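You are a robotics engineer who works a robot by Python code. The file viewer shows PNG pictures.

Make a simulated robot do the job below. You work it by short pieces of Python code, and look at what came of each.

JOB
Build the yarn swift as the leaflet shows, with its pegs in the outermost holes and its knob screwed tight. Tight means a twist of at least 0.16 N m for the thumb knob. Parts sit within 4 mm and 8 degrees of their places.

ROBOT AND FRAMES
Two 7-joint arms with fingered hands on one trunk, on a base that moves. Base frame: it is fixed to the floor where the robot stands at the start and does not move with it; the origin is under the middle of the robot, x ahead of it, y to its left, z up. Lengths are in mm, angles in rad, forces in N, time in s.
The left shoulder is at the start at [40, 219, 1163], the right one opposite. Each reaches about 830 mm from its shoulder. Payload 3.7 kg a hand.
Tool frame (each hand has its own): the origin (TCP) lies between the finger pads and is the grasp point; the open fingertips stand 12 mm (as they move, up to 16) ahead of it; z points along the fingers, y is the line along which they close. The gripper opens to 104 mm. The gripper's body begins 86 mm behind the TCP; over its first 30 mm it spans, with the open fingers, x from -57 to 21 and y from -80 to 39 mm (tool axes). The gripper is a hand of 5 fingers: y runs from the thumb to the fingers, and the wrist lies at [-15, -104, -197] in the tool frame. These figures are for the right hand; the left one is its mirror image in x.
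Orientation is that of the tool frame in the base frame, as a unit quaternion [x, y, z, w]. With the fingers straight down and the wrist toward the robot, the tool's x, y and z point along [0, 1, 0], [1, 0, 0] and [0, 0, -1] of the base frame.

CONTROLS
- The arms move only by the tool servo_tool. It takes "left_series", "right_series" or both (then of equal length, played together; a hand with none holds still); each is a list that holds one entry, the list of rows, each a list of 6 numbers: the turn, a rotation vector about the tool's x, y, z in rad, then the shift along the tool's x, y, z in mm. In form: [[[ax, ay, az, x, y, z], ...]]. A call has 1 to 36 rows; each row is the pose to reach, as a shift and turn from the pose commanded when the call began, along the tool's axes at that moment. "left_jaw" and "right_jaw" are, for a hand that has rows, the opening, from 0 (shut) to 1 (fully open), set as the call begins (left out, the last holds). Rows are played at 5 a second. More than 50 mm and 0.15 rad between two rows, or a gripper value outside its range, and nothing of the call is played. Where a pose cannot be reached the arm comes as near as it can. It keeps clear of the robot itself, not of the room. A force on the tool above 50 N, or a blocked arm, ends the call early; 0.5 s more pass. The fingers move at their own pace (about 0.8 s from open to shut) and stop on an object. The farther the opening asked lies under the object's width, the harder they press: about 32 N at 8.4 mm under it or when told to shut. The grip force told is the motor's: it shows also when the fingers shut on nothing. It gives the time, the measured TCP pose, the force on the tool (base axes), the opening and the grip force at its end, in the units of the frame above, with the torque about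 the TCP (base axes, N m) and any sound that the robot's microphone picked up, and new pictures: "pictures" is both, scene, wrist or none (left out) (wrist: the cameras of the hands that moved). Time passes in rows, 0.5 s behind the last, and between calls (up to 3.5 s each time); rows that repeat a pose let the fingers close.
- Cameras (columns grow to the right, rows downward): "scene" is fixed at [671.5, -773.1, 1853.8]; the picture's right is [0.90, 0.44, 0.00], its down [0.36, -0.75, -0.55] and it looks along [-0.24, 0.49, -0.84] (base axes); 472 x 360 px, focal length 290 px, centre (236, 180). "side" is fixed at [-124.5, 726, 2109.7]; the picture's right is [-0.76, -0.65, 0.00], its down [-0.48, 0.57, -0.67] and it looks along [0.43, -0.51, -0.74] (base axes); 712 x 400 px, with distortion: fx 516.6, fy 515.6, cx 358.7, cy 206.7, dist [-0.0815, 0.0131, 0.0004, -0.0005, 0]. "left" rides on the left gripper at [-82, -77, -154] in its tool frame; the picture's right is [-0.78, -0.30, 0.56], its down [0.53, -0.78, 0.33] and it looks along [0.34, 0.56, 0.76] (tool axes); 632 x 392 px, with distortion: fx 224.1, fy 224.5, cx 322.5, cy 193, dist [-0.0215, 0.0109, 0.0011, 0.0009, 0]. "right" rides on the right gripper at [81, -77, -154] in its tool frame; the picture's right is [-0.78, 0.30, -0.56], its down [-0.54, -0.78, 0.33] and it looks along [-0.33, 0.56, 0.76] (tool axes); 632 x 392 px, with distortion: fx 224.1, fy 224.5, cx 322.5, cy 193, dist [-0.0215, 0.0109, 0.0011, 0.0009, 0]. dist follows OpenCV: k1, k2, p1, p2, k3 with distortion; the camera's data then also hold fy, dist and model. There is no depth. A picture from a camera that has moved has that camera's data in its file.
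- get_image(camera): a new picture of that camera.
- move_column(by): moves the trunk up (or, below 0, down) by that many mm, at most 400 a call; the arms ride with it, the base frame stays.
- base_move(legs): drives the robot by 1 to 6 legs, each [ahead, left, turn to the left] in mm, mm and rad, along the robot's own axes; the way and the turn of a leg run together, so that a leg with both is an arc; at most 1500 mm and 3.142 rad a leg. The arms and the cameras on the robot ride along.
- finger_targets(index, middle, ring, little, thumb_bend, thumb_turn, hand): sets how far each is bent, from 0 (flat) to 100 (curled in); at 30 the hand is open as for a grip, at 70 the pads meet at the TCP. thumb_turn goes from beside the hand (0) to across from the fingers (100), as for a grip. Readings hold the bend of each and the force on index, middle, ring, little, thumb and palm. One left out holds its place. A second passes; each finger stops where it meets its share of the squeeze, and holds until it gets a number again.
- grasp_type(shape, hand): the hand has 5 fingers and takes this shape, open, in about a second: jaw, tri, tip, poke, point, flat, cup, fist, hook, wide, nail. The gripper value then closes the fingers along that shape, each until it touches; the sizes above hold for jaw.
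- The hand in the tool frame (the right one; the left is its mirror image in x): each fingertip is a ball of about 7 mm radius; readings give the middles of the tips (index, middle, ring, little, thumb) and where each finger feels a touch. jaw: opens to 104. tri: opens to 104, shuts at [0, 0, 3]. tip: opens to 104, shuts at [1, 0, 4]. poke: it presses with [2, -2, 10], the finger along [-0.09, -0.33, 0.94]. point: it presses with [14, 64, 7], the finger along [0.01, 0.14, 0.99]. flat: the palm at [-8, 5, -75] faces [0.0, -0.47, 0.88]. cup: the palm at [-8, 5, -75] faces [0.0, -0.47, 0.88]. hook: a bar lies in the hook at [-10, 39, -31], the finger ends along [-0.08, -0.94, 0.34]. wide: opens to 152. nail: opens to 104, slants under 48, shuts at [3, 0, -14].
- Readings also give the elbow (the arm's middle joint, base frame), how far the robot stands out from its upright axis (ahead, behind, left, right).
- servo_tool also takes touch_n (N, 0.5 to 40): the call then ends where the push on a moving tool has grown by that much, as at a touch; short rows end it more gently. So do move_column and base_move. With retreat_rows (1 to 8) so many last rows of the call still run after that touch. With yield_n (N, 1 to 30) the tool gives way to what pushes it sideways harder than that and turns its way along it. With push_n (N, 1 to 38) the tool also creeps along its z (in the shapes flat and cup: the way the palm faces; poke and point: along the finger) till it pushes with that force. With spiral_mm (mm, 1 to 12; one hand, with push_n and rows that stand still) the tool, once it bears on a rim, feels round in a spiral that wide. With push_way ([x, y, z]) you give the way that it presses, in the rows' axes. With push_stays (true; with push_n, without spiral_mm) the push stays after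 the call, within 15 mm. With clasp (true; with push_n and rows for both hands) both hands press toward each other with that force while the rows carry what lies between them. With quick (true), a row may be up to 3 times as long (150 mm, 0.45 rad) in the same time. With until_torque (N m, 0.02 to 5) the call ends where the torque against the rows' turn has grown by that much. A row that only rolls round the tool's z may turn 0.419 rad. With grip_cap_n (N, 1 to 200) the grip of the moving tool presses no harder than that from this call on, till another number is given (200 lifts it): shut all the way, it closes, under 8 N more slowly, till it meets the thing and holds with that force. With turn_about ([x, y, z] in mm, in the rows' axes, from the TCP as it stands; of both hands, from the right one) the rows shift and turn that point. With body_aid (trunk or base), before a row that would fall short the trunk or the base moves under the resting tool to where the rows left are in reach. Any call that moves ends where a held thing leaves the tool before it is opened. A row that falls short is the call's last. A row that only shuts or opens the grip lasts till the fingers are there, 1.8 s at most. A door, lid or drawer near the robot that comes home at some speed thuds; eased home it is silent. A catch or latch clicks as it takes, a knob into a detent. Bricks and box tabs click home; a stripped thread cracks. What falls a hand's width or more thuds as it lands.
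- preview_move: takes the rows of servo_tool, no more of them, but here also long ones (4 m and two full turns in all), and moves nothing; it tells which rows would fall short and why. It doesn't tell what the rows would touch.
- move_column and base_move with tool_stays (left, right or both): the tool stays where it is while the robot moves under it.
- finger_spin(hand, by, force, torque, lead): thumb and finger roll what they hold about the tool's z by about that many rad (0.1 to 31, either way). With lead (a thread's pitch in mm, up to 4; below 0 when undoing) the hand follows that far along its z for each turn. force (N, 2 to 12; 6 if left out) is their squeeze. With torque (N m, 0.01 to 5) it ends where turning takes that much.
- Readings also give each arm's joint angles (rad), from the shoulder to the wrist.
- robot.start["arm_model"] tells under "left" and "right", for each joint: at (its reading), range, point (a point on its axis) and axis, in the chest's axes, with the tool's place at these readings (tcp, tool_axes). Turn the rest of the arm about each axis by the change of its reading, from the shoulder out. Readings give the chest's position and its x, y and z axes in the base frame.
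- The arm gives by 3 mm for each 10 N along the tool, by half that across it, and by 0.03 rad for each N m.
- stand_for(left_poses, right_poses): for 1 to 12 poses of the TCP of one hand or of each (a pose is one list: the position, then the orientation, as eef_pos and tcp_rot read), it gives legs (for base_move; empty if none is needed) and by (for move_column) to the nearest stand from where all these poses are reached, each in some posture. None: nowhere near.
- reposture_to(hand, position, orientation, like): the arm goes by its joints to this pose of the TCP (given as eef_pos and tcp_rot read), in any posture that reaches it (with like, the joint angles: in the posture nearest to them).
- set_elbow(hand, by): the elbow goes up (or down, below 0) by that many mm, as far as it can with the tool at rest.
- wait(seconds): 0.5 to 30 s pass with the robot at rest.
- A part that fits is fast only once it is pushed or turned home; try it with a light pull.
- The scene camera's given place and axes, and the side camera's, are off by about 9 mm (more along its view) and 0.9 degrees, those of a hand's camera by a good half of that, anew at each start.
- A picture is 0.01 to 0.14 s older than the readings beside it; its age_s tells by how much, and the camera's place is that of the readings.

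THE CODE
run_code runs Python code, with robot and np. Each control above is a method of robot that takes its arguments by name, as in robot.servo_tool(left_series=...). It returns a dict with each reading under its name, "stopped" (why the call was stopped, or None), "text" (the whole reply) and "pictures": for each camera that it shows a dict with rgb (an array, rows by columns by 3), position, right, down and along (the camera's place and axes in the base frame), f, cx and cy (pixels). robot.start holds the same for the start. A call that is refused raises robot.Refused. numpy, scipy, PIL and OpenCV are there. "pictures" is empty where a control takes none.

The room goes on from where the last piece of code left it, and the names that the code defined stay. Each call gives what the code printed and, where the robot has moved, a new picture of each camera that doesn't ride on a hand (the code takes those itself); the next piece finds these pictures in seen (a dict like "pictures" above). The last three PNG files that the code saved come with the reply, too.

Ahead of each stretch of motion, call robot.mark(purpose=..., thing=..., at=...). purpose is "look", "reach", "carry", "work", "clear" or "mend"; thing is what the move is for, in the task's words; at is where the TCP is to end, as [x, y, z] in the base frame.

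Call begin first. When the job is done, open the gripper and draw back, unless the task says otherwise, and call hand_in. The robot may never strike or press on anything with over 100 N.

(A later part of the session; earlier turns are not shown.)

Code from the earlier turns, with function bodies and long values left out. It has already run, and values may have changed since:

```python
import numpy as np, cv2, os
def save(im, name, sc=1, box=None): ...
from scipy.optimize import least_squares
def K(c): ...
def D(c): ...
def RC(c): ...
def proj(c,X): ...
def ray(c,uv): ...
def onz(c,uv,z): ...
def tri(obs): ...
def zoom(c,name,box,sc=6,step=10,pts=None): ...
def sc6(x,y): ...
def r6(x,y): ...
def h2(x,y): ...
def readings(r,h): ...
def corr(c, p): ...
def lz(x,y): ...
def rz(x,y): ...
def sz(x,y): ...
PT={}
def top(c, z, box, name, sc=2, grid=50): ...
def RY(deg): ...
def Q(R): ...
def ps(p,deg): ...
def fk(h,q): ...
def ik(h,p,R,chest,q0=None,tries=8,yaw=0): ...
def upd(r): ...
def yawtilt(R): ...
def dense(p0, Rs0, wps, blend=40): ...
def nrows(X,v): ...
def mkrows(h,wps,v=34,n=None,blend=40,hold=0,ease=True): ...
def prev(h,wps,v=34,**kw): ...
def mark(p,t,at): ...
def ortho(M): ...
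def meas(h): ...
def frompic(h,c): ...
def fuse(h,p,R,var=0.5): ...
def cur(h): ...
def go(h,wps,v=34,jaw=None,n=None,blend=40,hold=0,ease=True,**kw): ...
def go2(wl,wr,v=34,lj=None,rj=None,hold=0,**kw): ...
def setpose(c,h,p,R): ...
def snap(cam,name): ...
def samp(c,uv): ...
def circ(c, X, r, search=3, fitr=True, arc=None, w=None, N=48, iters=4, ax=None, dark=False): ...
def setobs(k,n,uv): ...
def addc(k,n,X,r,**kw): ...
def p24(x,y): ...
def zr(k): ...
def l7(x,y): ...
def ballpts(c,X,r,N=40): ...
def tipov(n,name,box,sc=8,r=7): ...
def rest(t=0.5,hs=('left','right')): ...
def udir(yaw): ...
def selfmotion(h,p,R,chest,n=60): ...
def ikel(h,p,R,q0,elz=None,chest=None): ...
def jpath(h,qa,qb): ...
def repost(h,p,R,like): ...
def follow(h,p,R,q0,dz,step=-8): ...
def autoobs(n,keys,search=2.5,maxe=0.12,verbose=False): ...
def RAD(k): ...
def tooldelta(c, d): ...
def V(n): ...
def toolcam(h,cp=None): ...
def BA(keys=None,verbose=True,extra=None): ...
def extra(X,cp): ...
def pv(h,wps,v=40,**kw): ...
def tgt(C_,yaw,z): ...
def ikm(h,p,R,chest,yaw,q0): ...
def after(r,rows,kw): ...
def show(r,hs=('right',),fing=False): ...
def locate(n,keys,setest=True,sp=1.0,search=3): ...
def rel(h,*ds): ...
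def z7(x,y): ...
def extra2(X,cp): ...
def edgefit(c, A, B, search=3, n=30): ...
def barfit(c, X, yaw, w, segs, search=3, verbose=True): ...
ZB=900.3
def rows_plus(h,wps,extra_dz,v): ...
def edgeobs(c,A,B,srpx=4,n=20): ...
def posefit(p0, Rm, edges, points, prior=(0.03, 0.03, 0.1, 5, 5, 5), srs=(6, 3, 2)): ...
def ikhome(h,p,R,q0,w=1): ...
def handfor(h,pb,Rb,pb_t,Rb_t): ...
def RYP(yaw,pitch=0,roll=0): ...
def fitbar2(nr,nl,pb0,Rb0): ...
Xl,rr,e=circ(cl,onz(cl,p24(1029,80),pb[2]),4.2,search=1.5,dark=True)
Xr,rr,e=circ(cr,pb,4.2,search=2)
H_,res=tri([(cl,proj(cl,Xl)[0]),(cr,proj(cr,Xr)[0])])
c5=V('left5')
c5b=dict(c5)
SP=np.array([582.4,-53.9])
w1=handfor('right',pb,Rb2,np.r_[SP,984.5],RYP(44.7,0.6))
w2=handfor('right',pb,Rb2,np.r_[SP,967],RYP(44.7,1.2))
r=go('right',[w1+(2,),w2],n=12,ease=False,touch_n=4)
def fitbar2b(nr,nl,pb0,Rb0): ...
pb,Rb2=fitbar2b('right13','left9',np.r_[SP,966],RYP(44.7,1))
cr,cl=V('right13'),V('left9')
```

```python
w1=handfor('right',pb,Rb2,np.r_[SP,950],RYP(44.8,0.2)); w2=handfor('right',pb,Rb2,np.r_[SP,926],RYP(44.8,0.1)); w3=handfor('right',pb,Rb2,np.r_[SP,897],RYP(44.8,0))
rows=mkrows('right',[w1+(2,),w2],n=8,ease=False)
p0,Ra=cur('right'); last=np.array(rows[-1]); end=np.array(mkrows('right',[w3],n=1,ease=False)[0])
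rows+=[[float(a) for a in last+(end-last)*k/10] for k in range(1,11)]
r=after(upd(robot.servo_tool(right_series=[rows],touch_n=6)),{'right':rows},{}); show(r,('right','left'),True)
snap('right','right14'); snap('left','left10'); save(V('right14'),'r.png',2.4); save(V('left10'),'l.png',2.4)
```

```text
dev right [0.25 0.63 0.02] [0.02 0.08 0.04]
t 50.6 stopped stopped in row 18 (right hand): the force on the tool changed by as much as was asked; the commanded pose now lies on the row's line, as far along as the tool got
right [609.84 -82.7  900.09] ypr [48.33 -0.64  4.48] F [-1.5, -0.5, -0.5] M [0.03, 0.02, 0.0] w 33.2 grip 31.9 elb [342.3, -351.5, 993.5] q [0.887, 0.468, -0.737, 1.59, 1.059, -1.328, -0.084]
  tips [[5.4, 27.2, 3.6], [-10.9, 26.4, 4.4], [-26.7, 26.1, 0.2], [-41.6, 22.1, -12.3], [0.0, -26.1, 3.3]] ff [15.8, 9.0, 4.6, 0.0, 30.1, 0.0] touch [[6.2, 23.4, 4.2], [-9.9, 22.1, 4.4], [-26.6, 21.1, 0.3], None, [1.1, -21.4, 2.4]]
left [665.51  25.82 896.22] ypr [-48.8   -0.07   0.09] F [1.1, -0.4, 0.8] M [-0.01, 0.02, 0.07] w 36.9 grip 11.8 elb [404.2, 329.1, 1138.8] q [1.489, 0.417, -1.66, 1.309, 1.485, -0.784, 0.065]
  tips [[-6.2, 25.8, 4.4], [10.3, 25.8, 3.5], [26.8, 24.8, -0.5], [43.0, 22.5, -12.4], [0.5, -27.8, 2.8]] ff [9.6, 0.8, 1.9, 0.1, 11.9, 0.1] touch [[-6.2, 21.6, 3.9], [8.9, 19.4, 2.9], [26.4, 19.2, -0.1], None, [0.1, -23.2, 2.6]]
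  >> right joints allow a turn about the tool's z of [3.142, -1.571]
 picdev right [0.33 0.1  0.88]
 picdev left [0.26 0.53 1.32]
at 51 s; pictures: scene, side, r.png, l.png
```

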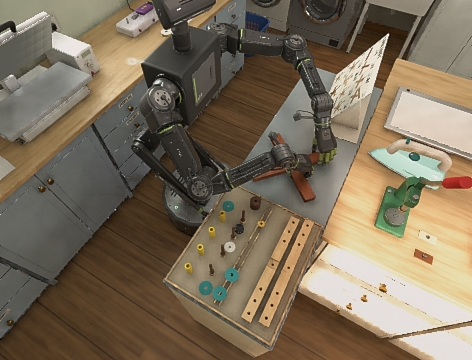

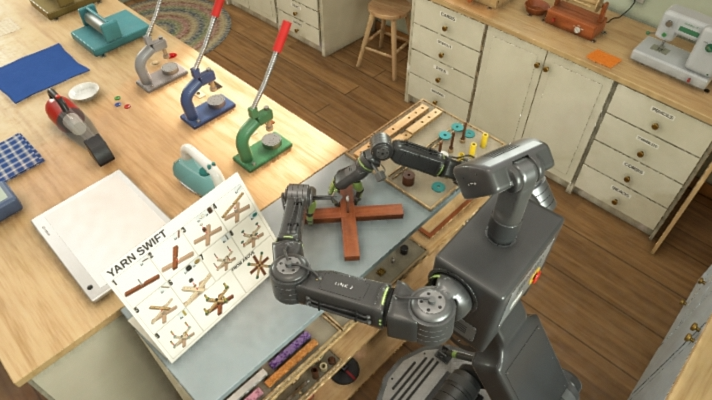

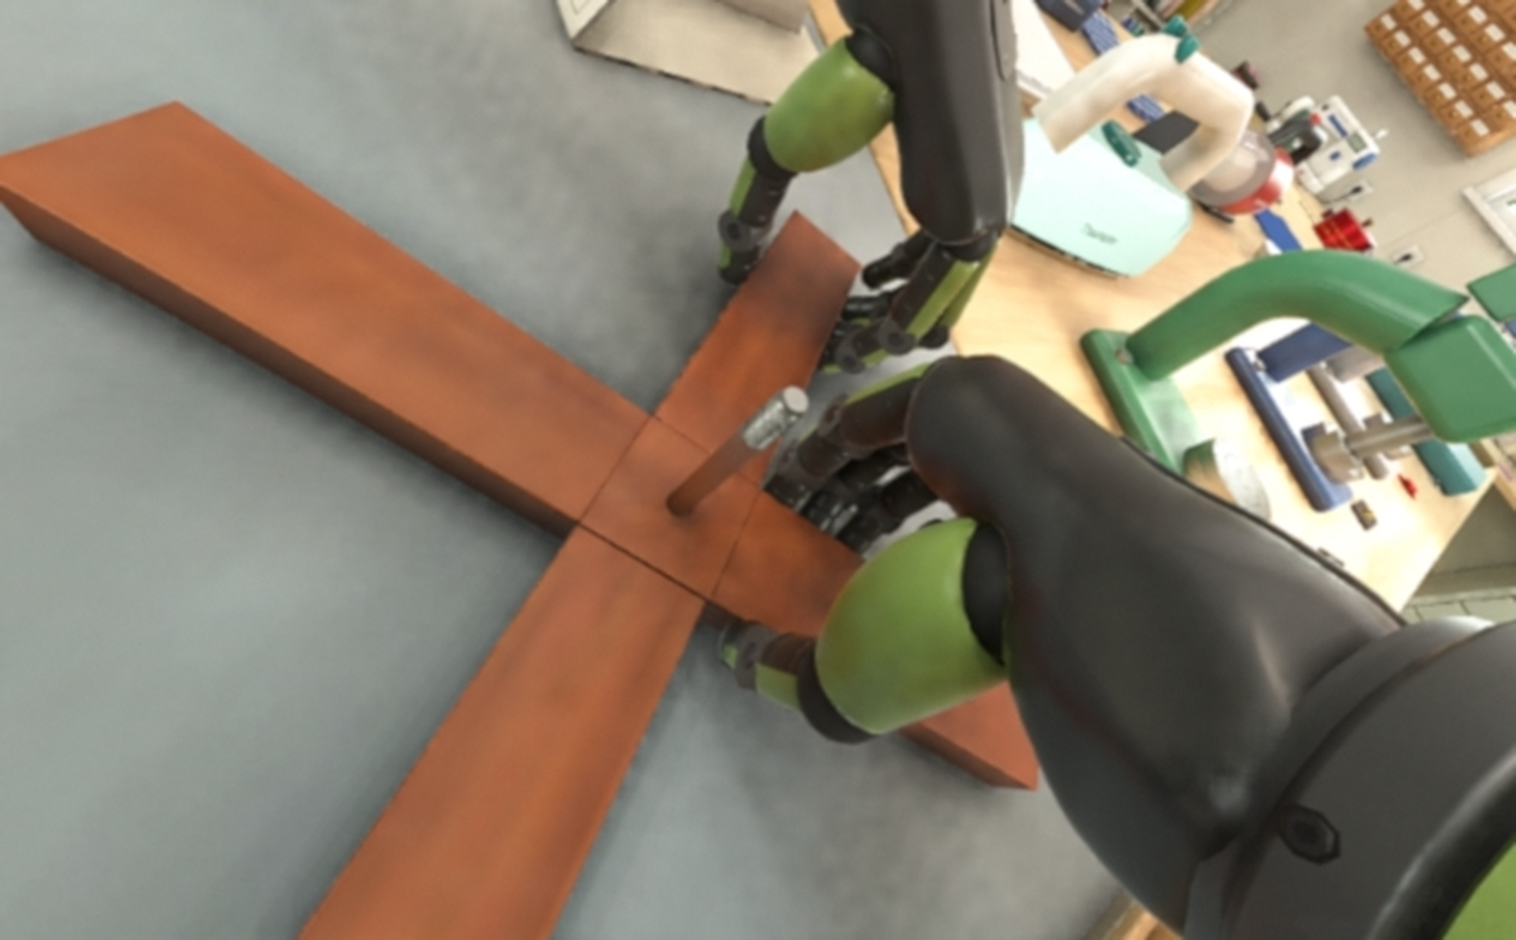

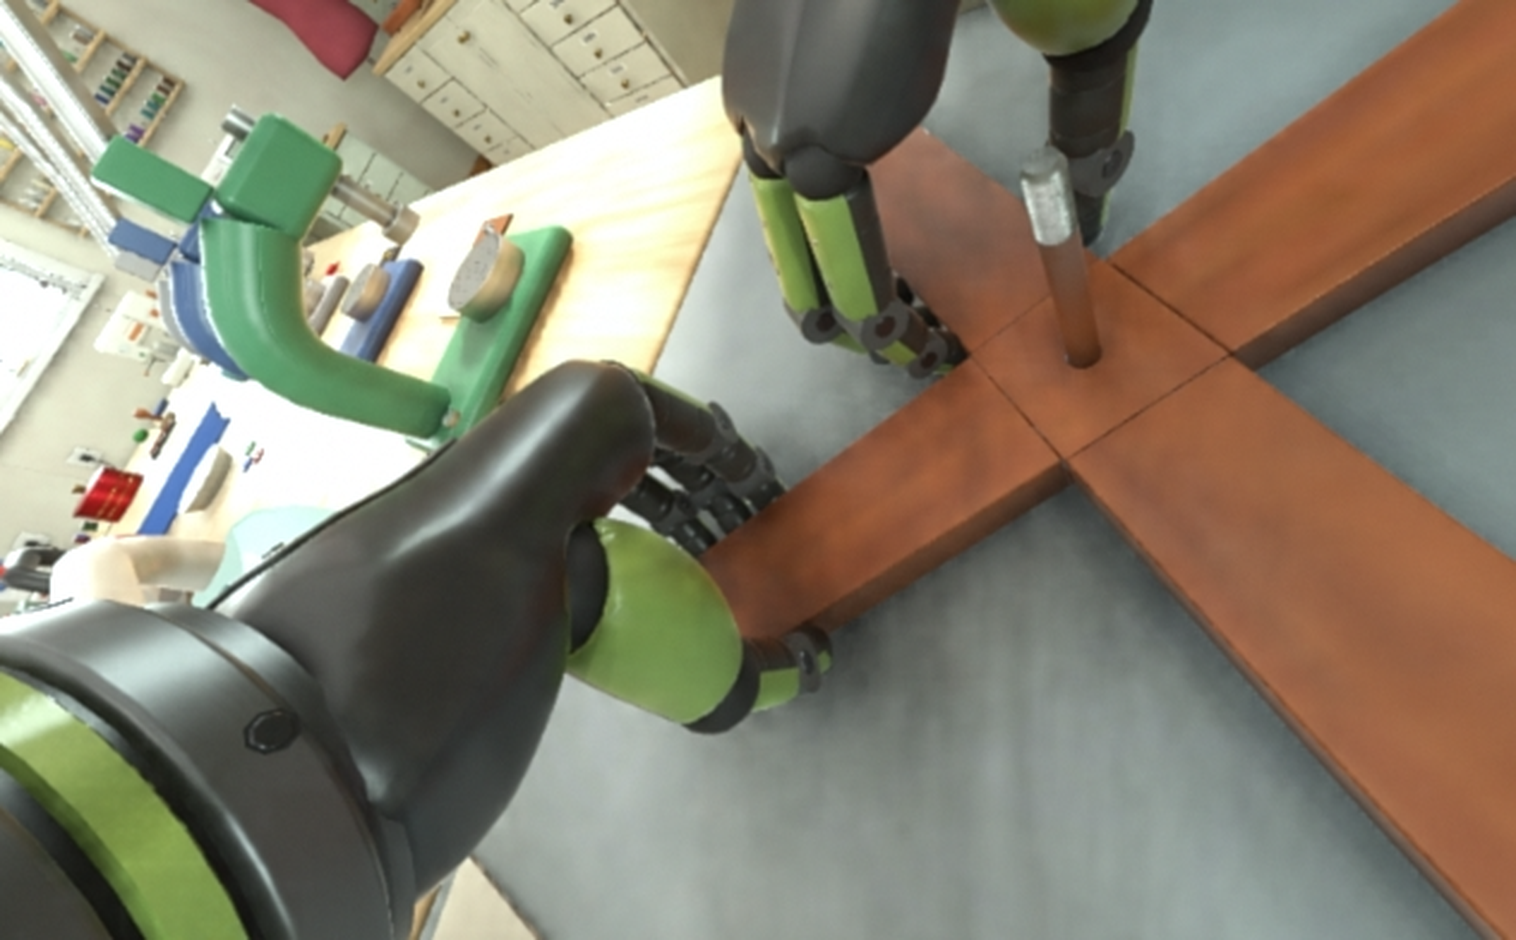

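```python
cr,cl=V('right14'),V('left10')
a=circ(cr,onz(cr,p24(795,401),970.3),3.0,search=1); b=circ(cl,onz(cl,p24(1042,161),970.3),3.0,search=1); print(a,b)
print(tri([(cr,proj(cr,a[0])[0]),(cl,proj(cl,b[0])[0])]))
print('spacer',circ(V('right5'),PT['spacer'],20,search=3), circ(V('right5'),PT['spacer'],4.2,search=1.5,dark=True))
for z in(886,888,890): print(z,circ(V('right5'),np.r_[PT['spacer'][:2],z],19,search=2,arc=[(170,330)]))
print('white',circ(V('right10'),PT['white'],19,search=2),circ(V('right10'),PT['white'],4.2,search=1.5))
mark('clear','second base bar',cur('right')[0]+[0,0,90])
def shape(h,s): 
    r=upd(robot.grasp_type(shape=s,hand=h)); fuse(h,*meas(h)); return r
r=shape('right','tri'); show(r,fing=True)
```

```text
(array([584.61, -53.04, 970.3 ]), np.float64(3.1448183586813125), 0.04439638941307254) (array([582.93, -55.07, 970.3 ]), np.float64(3.0296321645217974), 0.1338143406671778)
(array([582.76, -53.76, 971.87]), [array([-0.7,  0. ]), array([-0.8, -0.4])])
spacer (array([ 524.64, -285.77,  924.67]), np.float64(20.17300187187878), 0.334326219093391) (array([ 524.49, -286.13,  924.67]), np.float64(4.066552365177606), 0.0780061006579587)
886 (array([ 525.75, -284.77,  886.  ]), np.float64(20.088924178678802), 0.03709211640938003)
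888 (array([ 524.82, -285.67,  888.  ]), np.float64(19.954699694948673), 0.03689133465858782)
890 (array([ 523.9 , -286.57,  890.  ]), np.float64(19.820511484234615), 0.036755994330624014)
white (array([ 512.52, -471.53,  891.26]), np.float64(18.978183518257108), 0.028335283550949806) (array([ 512.58, -471.53,  891.26]), np.float64(4.299563932131457), 0.026643052783443814)
t 51.5 stopped None
right [610.09 -82.47 900.4 ] ypr [48.35 -0.62  4.54] F [0.1, -0.2, 0.5] M [0.04, 0.02, 0.01] w 95.7 grip 0.0 elb [342.3, -351.5, 993.5] q [0.887, 0.468, -0.735, 1.588, 1.061, -1.328, -0.087]
  tips [[8.2, 56.3, 3.6], [-8.4, 56.7, 4.4], [-25.1, -6.8, -50.7], [-36.2, -8.2, -57.1], [0.1, -55.9, 2.0]] ff [0.1, 0.0, 0.0, 0.0, 0.1, 0.1] touch None
at 52 s; pictures: scene, side
```

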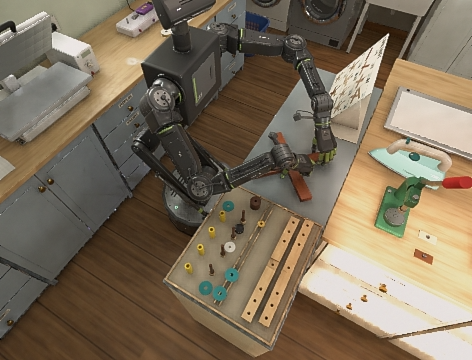

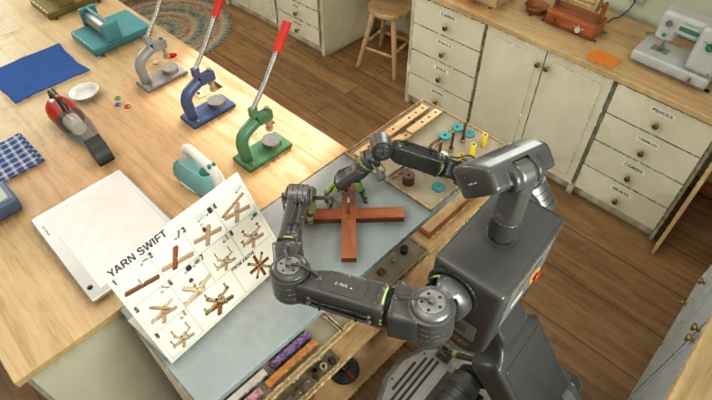

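```python
SPT=np.array([582.7,-53.8,971.6])
p,R=cur('right'); S=PT['spacer']
wr=[(p+[0,0,55],R,45),(np.r_[S[:2]+[5,25],985],RY(10),45),(np.r_[S[:2],945],RY(8))]
print(pv('right',wr))
mark('reach','spacer',(S[0],S[1],912))
r=go('right',wr,jaw=0.6); show(r,fing=True)
snap('right','right15'); save(V('right15'),'r.png',2.4)
c=V('right15'); print(circ(c,S,20,search=3),circ(c,S,4.2,search=2,dark=True))
```

```text
every row is in reach
 dev right [ 0.24  0.74 -0.8 ] [ 0.26 -0.23  0.11]
t 55.0 stopped None
right [ 524.48 -285.76  944.59] ypr [ 8.06 -0.14  0.12] F [-0.1, 0.1, 0.6] M [-0.03, -0.04, -0.01] w 62.1 grip 0.3 elb [211.0, -490.0, 1032.4] q [0.55, 1.049, -0.401, 2.154, 0.929, -1.431, 0.576]
  tips [[8.4, 38.5, 4.4], [-8.5, 38.0, 4.4], [-24.8, -6.7, -54.6], [-35.8, -8.3, -61.9], [0.1, -38.7, 3.1]] ff [0.0, 0.0, 0.0, 0.0, 0.0, 0.1] touch None
  >> right joints allow a turn about the tool's z of [2.269, -3.491]
 picdev right [-0.9  -2.24 -0.4 ]
(array([ 524.54, -286.67,  924.67]), np.float64(19.87995593692118), 0.12497338908766559) (array([ 524.66, -286.75,  924.67]), np.float64(4.128494831774952), 0.03530274345100716)
at 55 s; pictures: scene, side, r.png
```

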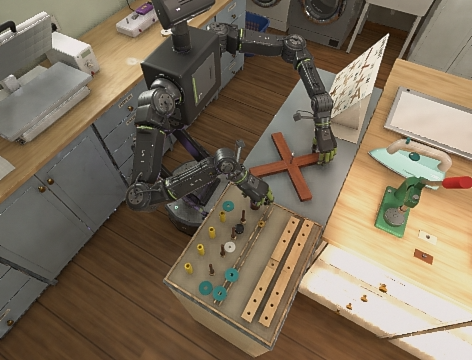

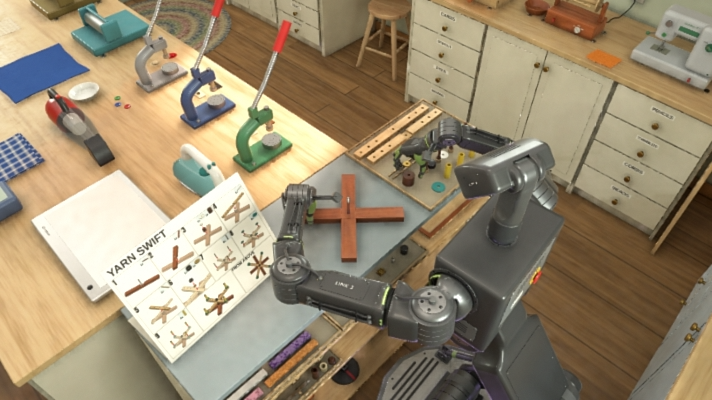

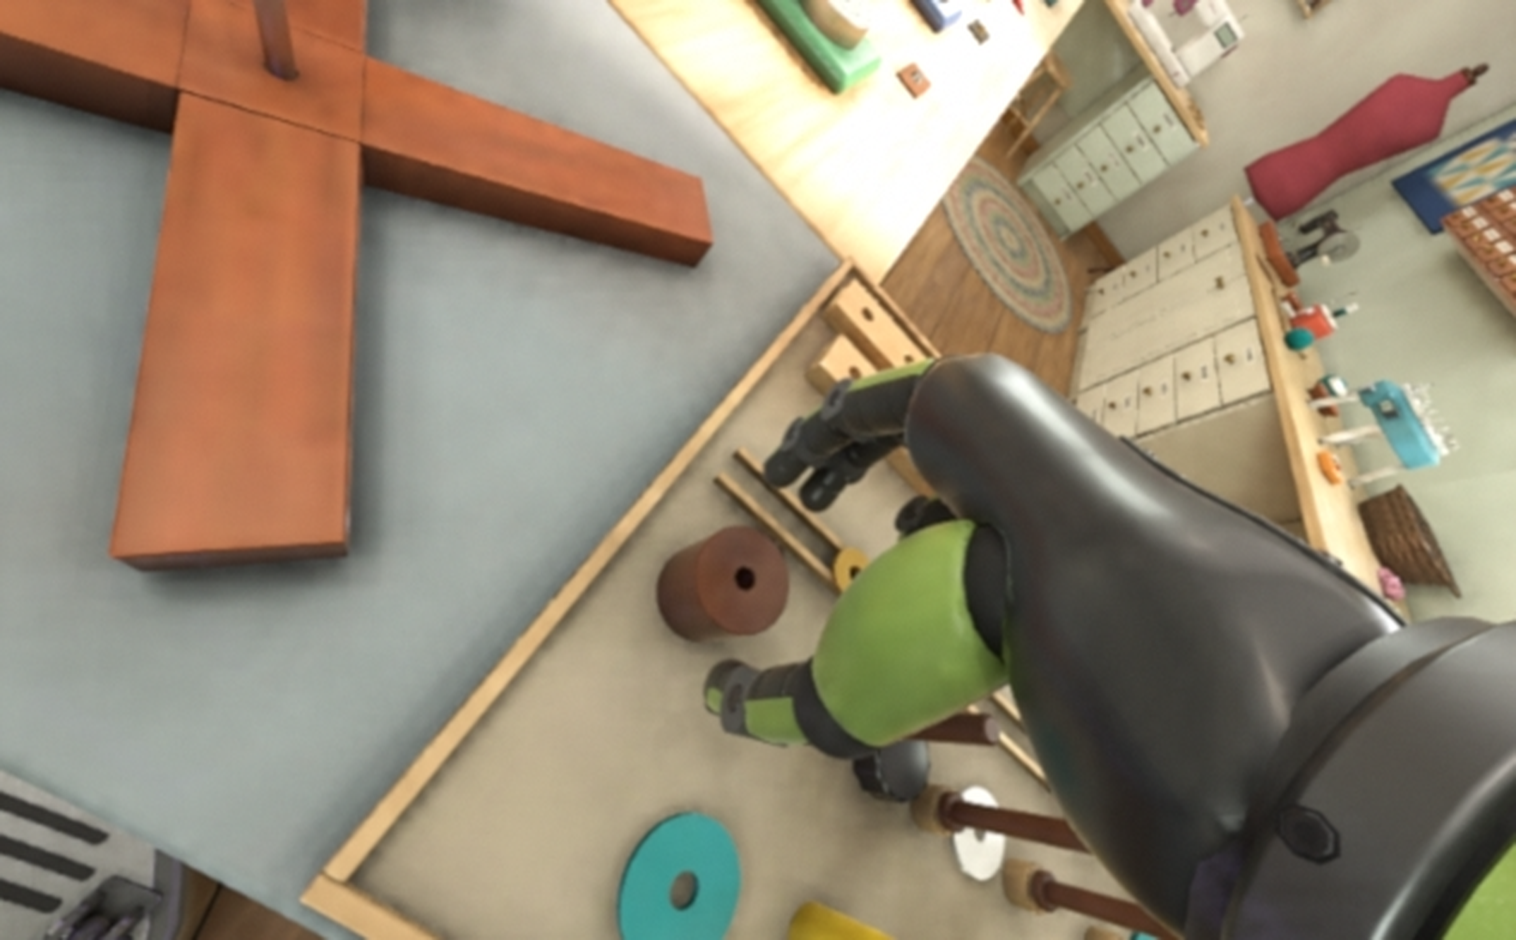

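```python
S=np.array([524.6,-286.7,924.7]); p,R=cur('right')
r=go('right',[(np.r_[S[:2],914],RY(8))],v=20)
r=go('right',[cur('right')],n=1,hold=4,ease=False,jaw=0,grip_cap_n=12); show(r,fing=True)
snap('right','right16'); c=V('right16'); p,R=cur('right')
X,rr,e=circ(c,S,4.2,search=3,dark=True); print(X,rr,e,R.T@(X-p)); hs=R.T@(X-p)
save(c,'r.png',2.4)
```

```text
dev right [-0.5  0.2  0.4] [ 0.09 -0.08 -0.38]
 dev right [-0.36  0.15  0.49] [ 0.14 -0.12 -0.25]
t 59.0 stopped None
right [ 524.38 -286.61  914.22] ypr [ 7.8  -0.07  0.06] F [0.5, -0.4, 0.3] M [-0.02, 0.0, 0.01] w 30.6 grip 11.8 elb [200.4, -488.1, 1023.6] q [0.475, 1.044, -0.421, 2.14, 0.862, -1.36, 0.585]
  tips [[10.0, 21.1, 4.6], [-8.2, 20.9, 4.1], [-25.2, -4.6, -65.6], [-37.2, -6.4, -69.8], [1.2, -25.8, 2.2]] ff [6.3, 6.1, 0.1, 0.1, 12.0, 0.0] touch [[7.2, 17.9, 3.9], [-6.1, 17.0, 3.5], None, None, [1.6, -21.0, 3.6]]
  >> right_mean force [-0.09, -0.01, 0.13]
  >> right joints allow a turn about the tool's z of [2.094, -3.491]
 picdev right [ 0.48 -1.69  0.58]
[ 523.05 -286.44  924.7 ] 4.198585632282397 0.03771849485102034 [  0.69  -1.32 -10.37]
at 59 s; pictures: scene, side, r.png
```

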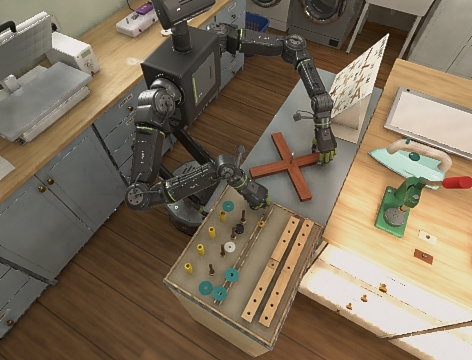

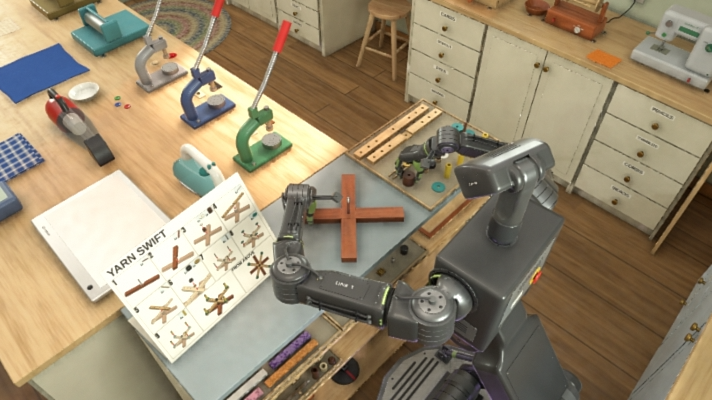

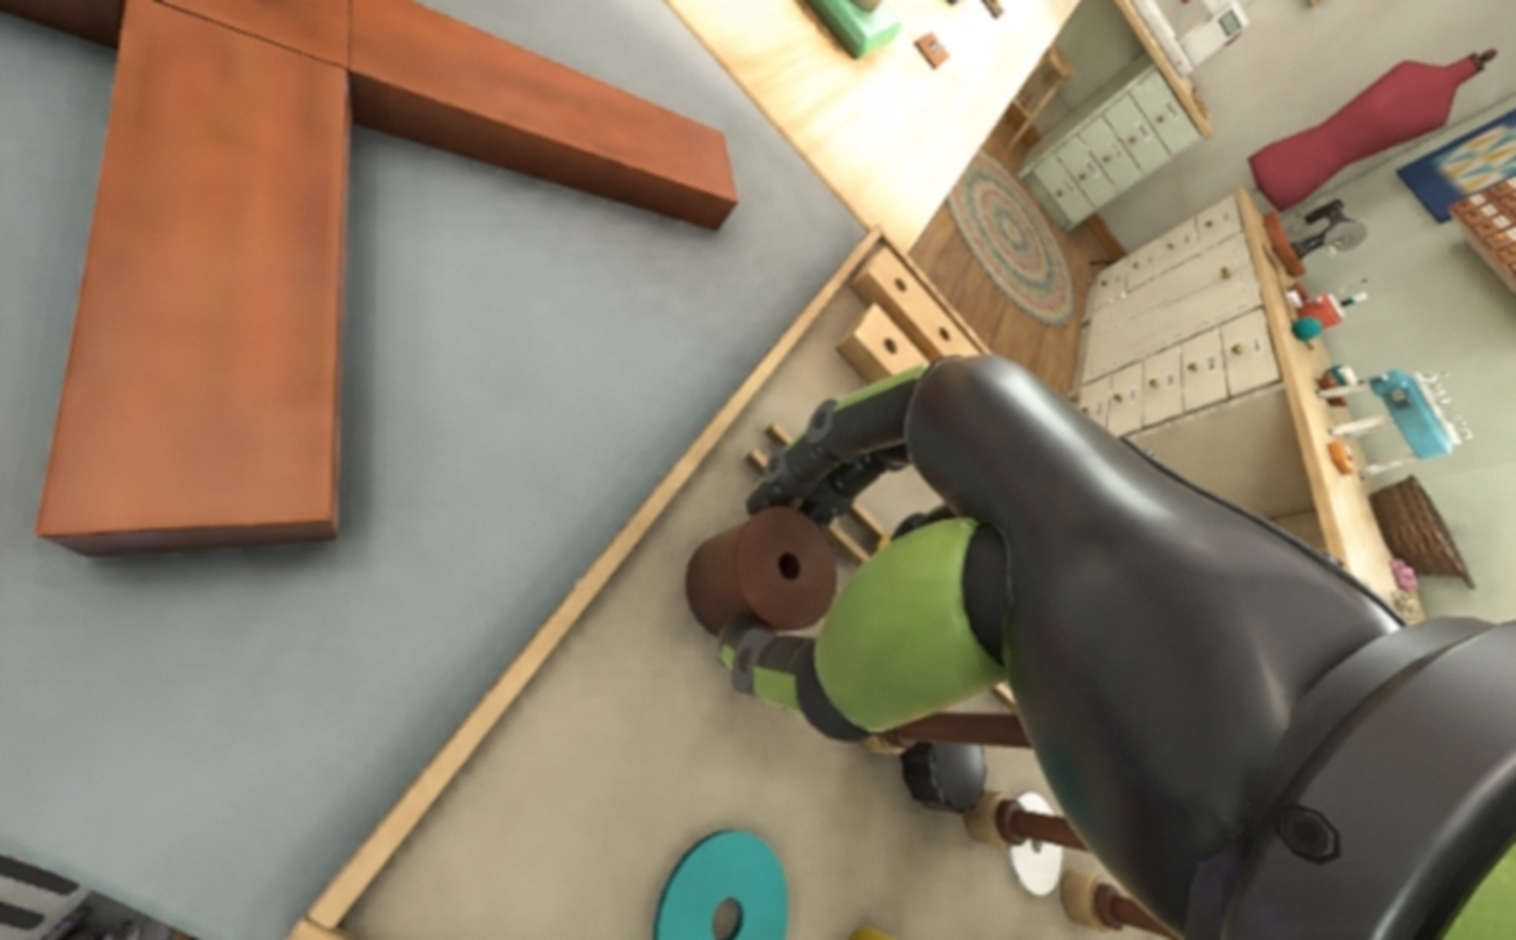

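```python
Rt=RY(35); p,R=cur('right')
tg=np.r_[SPT[:2],971.6+5+36]-Rt@hs
wr=[(p+[0,0,70],R,50),(tg+[-8,-45,12],RY(30),30),(tg,Rt)]
print(pv('right',wr))
mark('carry','spacer',(tg[0],tg[1],926))
r=go('right',wr,v=30); show(r,fing=True)
snap('right','right17'); snap('left','left11'); cr,cl=V('right17'),V('left11'); p,R=cur('right')
X,rr,e=circ(cr,p+R@hs,4.2,search=3,dark=True); print(X,rr,e,R.T@(X-p))
zoom(cr,'r.png',(220,190,380,300),8); zoom(cl,'l.png',(340,0,540,170),7)
```

```text
every row is in reach
 dev right [-0.98  1.8  -2.03] [-0.41 -0.3  -0.03]
t 62.2 stopped None
right [ 583.69  -52.7  1001.21] ypr [34.99 -0.   -0.28] F [0.1, 1.1, -0.3] M [0.01, 0.01, 0.02] w 30.7 grip 11.6 elb [375.7, -330.2, 1035.7] q [1.07, 0.4, -0.777, 1.82, 0.887, -1.611, 0.386]
  tips [[10.0, 21.1, 4.6], [-8.2, 20.9, 4.1], [-24.6, -4.6, -65.7], [-36.9, -4.6, -70.1], [1.2, -25.8, 2.2]] ff [6.2, 6.1, 0.0, 0.0, 11.7, 0.1] touch [[7.3, 17.0, 3.7], [-5.3, 16.9, 4.2], None, None, [0.9, -21.0, 2.9]]
  >> right joints allow a turn about the tool's z of [2.967, -2.094]
 picdev right [ 0.79 -0.02 -0.29]
 picdev left [-1.17  1.37  0.53]
[ 582.22  -52.75 1011.48] 4.191319564630132 0.04073182345960444 [  0.9   -1.45 -10.37]
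at 62 s; pictures: scene, side, r.png, l.png
```

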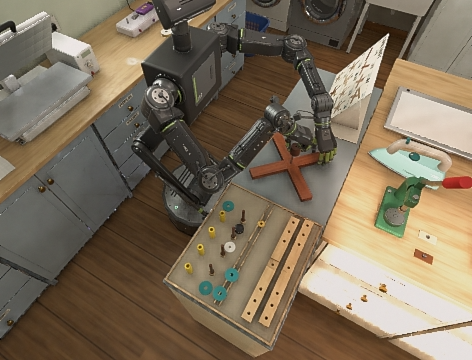

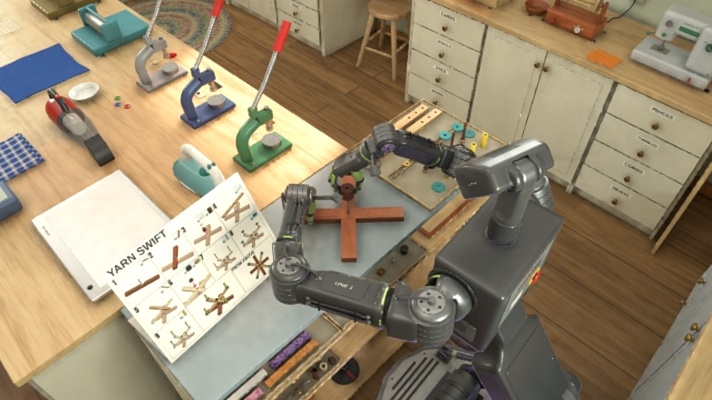

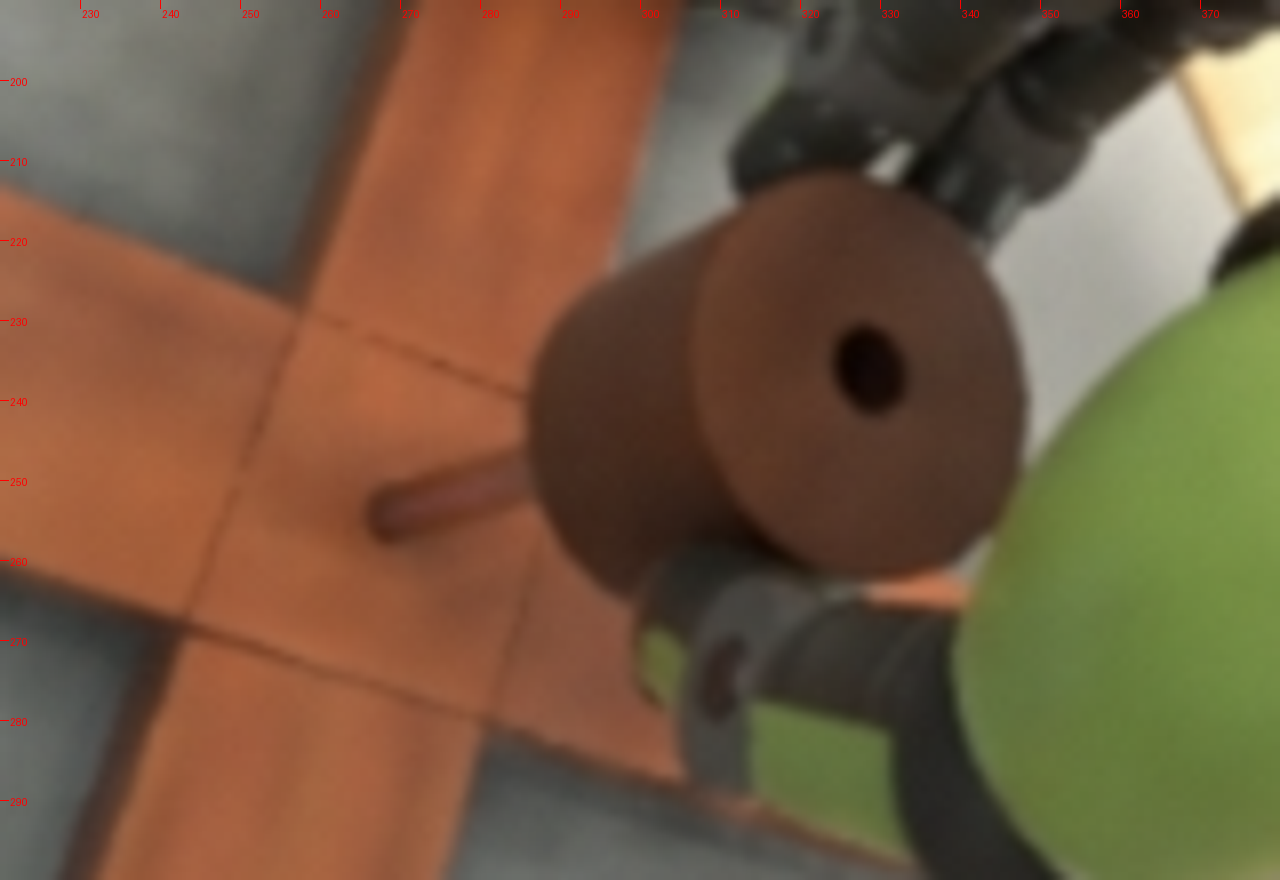

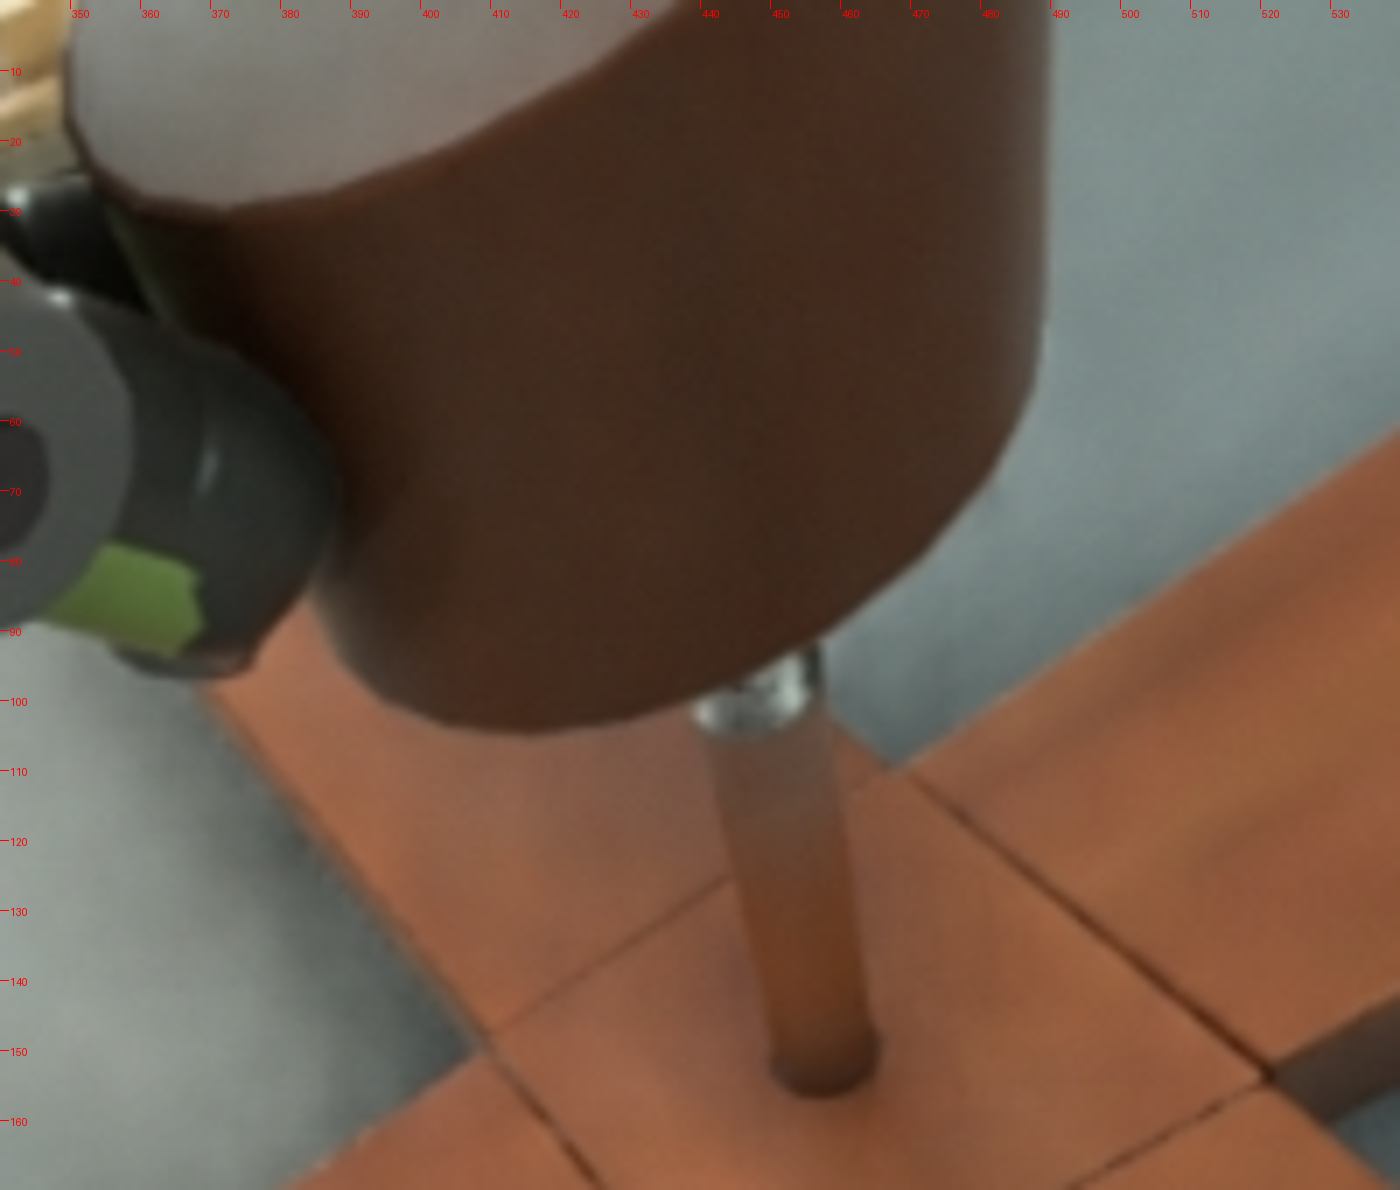

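```python
ZB=900.6
def lzz(x,y): return (340+x/7,y/7)
def rzz(x,y): return (220+x/8,190+y/8)
bl=circ(cl,onz(cl,lzz(824,1056),ZB),4.2,search=1.5,arc=[(20,200)]); br=circ(cr,onz(cr,rzz(392,515),ZB),4.2,search=1.5,arc=[(70,280)]); print(bl,br)
print('base tri',tri([(cl,proj(cl,bl[0])[0]),(cr,proj(cr,br[0])[0])]))
print('corners R',[onz(cr,rzz(*q),ZB) for q in[(302,310),(188,624),(488,720)]], (onz(cr,rzz(302,310),ZB)+onz(cr,rzz(488,720),ZB))/2)
print('corners L',(onz(cl,lzz(486,1040),ZB)+onz(cl,lzz(1270,1076),ZB))/2)
for z in (974.5,975.5,976.5):
    sl=circ(cl,np.r_[X[:2],z],20,search=3,arc=[(45,190)],fitr=False); sr=circ(cr,np.r_[X[:2],z],20,search=3,arc=[(80,205)],fitr=False); print(z,sl,sr)
print(circ(cl,X,20,search=3,arc=[(40,130)],fitr=False))
print('bar1 L',barfit(cl,np.r_[SP,ZB],-46.5,44,[(1,30,95),(-1,30,95)],search=5))
print('bar1 R',barfit(cr,np.r_[SP,ZB],-46.5,44,[(1,-140,-26),(-1,-140,-26)],search=7))
```

```text
(array([579.06, -51.97, 900.6 ]), np.float64(4.471924327029393), 0.03931522190691701) (array([578.27, -51.4 , 900.6 ]), np.float64(4.343233859366337), 0.05285954004217515)
base tri (array([578.65, -51.6 , 900.74]), [array([0.6, 0.4]), array([ 0.4, -0. ])])
corners R [array([579.75, -19.56, 900.6 ]), array([546.86, -49.76, 900.6 ]), array([576.97, -83.04, 900.6 ])] [578.36 -51.3  900.6 ]
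corners L [579.09 -52.09 900.6 ]
974.5 (array([583.47, -52.72, 974.5 ]), 20, 0.12480121592349433) (array([583.06, -53.85, 974.5 ]), 20, 0.12764364555569346)
975.5 (array([583.32, -51.84, 975.5 ]), 20, 0.1413005373755671) (array([582.58, -53.78, 975.5 ]), 20, 0.14872389531021524)
976.5 (array([583.11, -50.99, 976.5 ]), 20, 0.17804504783596126) (array([582.09, -53.72, 976.5 ]), 20, 0.1794994699581314)
(array([ 581.04,  -49.61, 1011.48]), 20, 0.1157527022458696)
  edge 1 30 95 18.5 18.92 0.09
  edge -1 30 95 -25.19 -24.21 0.05
bar1 L (array([579.88, -51.24, 900.6 ]), np.float64(-47.11187994073351), np.float64(43.40945112190205))
  edge 1 -140 -26 14.89 17.04 0.1
  edge -1 -140 -26 -28.76 -27.37 0.08
bar1 R (array([579.13, -50.45, 900.6 ]), np.float64(-47.392785401150604), np.float64(44.02873858777122))
at 62 s; pictures: none, as the robot has not moved
```

```python
def curveobs(c,Pm,Tn,srpx):
    uv=proj(c,Pm); tv=proj(c,Pm+Tn*1e-2)-uv; tv/=np.linalg.norm(tv,axis=1)[:,None]; nn=np.c_[-tv[:,1],tv[:,0]]
    t=np.linspace(-srpx,srpx,41); f=lambda o:samp(c,uv[:,None,:]+nn[:,None,:]*(t+o)[None,:,None])
    g=np.linalg.norm(f(.6)-f(-.6),axis=-1); im=g.argmax(1)
    g2=(np.maximum(g-0.6*g.max(1,keepdims=True),0)+1e-9)*(np.abs(t[None]-t[im][:,None])<1.6); te=(g2*t).sum(1)/g2.sum(1)
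    ok=(uv[:,0]>2)&(uv[:,0]<630)&(uv[:,1]>2)&(uv[:,1]<390)&(g.max(1)>6)
    return ok,uv+nn*te[:,None],nn
def cylgeo(x,f):
    # x: base point(3), tilt(2). f: ('arc',cam,h,r,a0,a1) angles from the direction toward the camera; ('sil',cam,h0,h1,r,side)
    a=np.array([x[3],x[4],1.]); a/=np.linalg.norm(a); c=f[1]; B=x[:3]
    d=c['position']-B; d-=a*(d@a); dist=np.linalg.norm(d); e1=d/dist; e2=np.cross(a,e1)
    if f[0]=='arc':
        an=np.radians(np.linspace(f[4],f[5],max(6,int(abs(f[5]-f[4])/8))))
        return B+a*f[2]+f[3]*(np.outer(np.cos(an),e1)+np.outer(np.sin(an),e2)), np.outer(-np.sin(an),e1)+np.outer(np.cos(an),e2)
    cs=f[4]/dist; hh=np.linspace(f[2],f[3],12)
    return B+np.outer(hh,a)+f[4]*(cs*e1+f[5]*np.sqrt(1-cs*cs)*e2), np.tile(a,(12,1))
def cylfit(B,feats,tilt=(0,0),prior=(5,5,3,.05,.05),srs=(5,3,2),verbose=True):
    x0=np.r_[B,tilt].astype(float); x=x0.copy()
    for sr in srs:
        ob=[curveobs(f[1],*cylgeo(x,f),sr) for f in feats]
        def rs(x): return [((proj(f[1],cylgeo(x,f)[0])-uv)*nn).sum(1)[ok] for f,(ok,uv,nn) in zip(feats,ob)]
        s=least_squares(lambda x:np.concatenate([(x-x0)/prior]+[e/0.7 for e in rs(x)]),x,x_scale=[1,1,1,.02,.02],loss='cauchy',f_scale=1); x=s.x
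    if verbose: print('  ',[(f[0],len(e),np.median(e).round(2),np.median(abs(e)).round(2)) if len(e) else None for f,e in zip(feats,rs(x))])
    return x
def cylov(x,feats,c,name,box,sc=7): zoom(c,name,box,sc,pts=np.vstack([proj(c,cylgeo(x,f)[0]) for f in feats if f[1] is c]))
# put both cameras on the same spindle foot
def shifted(c,d): o=dict(c); o['position']=np.array(c['position'])+np.array(d,float); return o
cl=shifted(V('left11'),[-0.75,0.7,0]); cr=V('right17')
ft=[('arc',cr,36,4.2,0,350),('arc',cr,36,19.9,60,300),('arc',cr,0,19.9,-75,20),('sil',cr,3,30,19.9,-1),('arc',cl,0,19.9,-60,70),('sil',cl,2,25,19.9,1),('arc',cl,36,19.9,-70,0)]
x=cylfit([583,-53.5,974.5],ft,srs=(6,4,2)); print(x[:3],np.degrees(x[3:]))
cylov(x,ft,cr,'r.png',(220,190,380,300),8); cylov(x,ft,cl,'l.png',(340,0,540,170),7)
```

```text
[('arc', 43, np.float64(-0.12), np.float64(0.12)), ('arc', 30, np.float64(-0.38), np.float64(0.38)), ('arc', 11, np.float64(0.55), np.float64(0.55)), ('sil', 12, np.float64(-0.17), np.float64(0.17)), ('arc', 16, np.float64(-1.0), np.float64(1.0)), ('sil', 7, np.float64(-0.23), np.float64(0.23)), ('arc', 8, np.float64(-0.17), np.float64(1.28))]
[582.8  -53.7  973.27] [1.53 1.02]
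at 62 s; pictures: r.png, l.png
```

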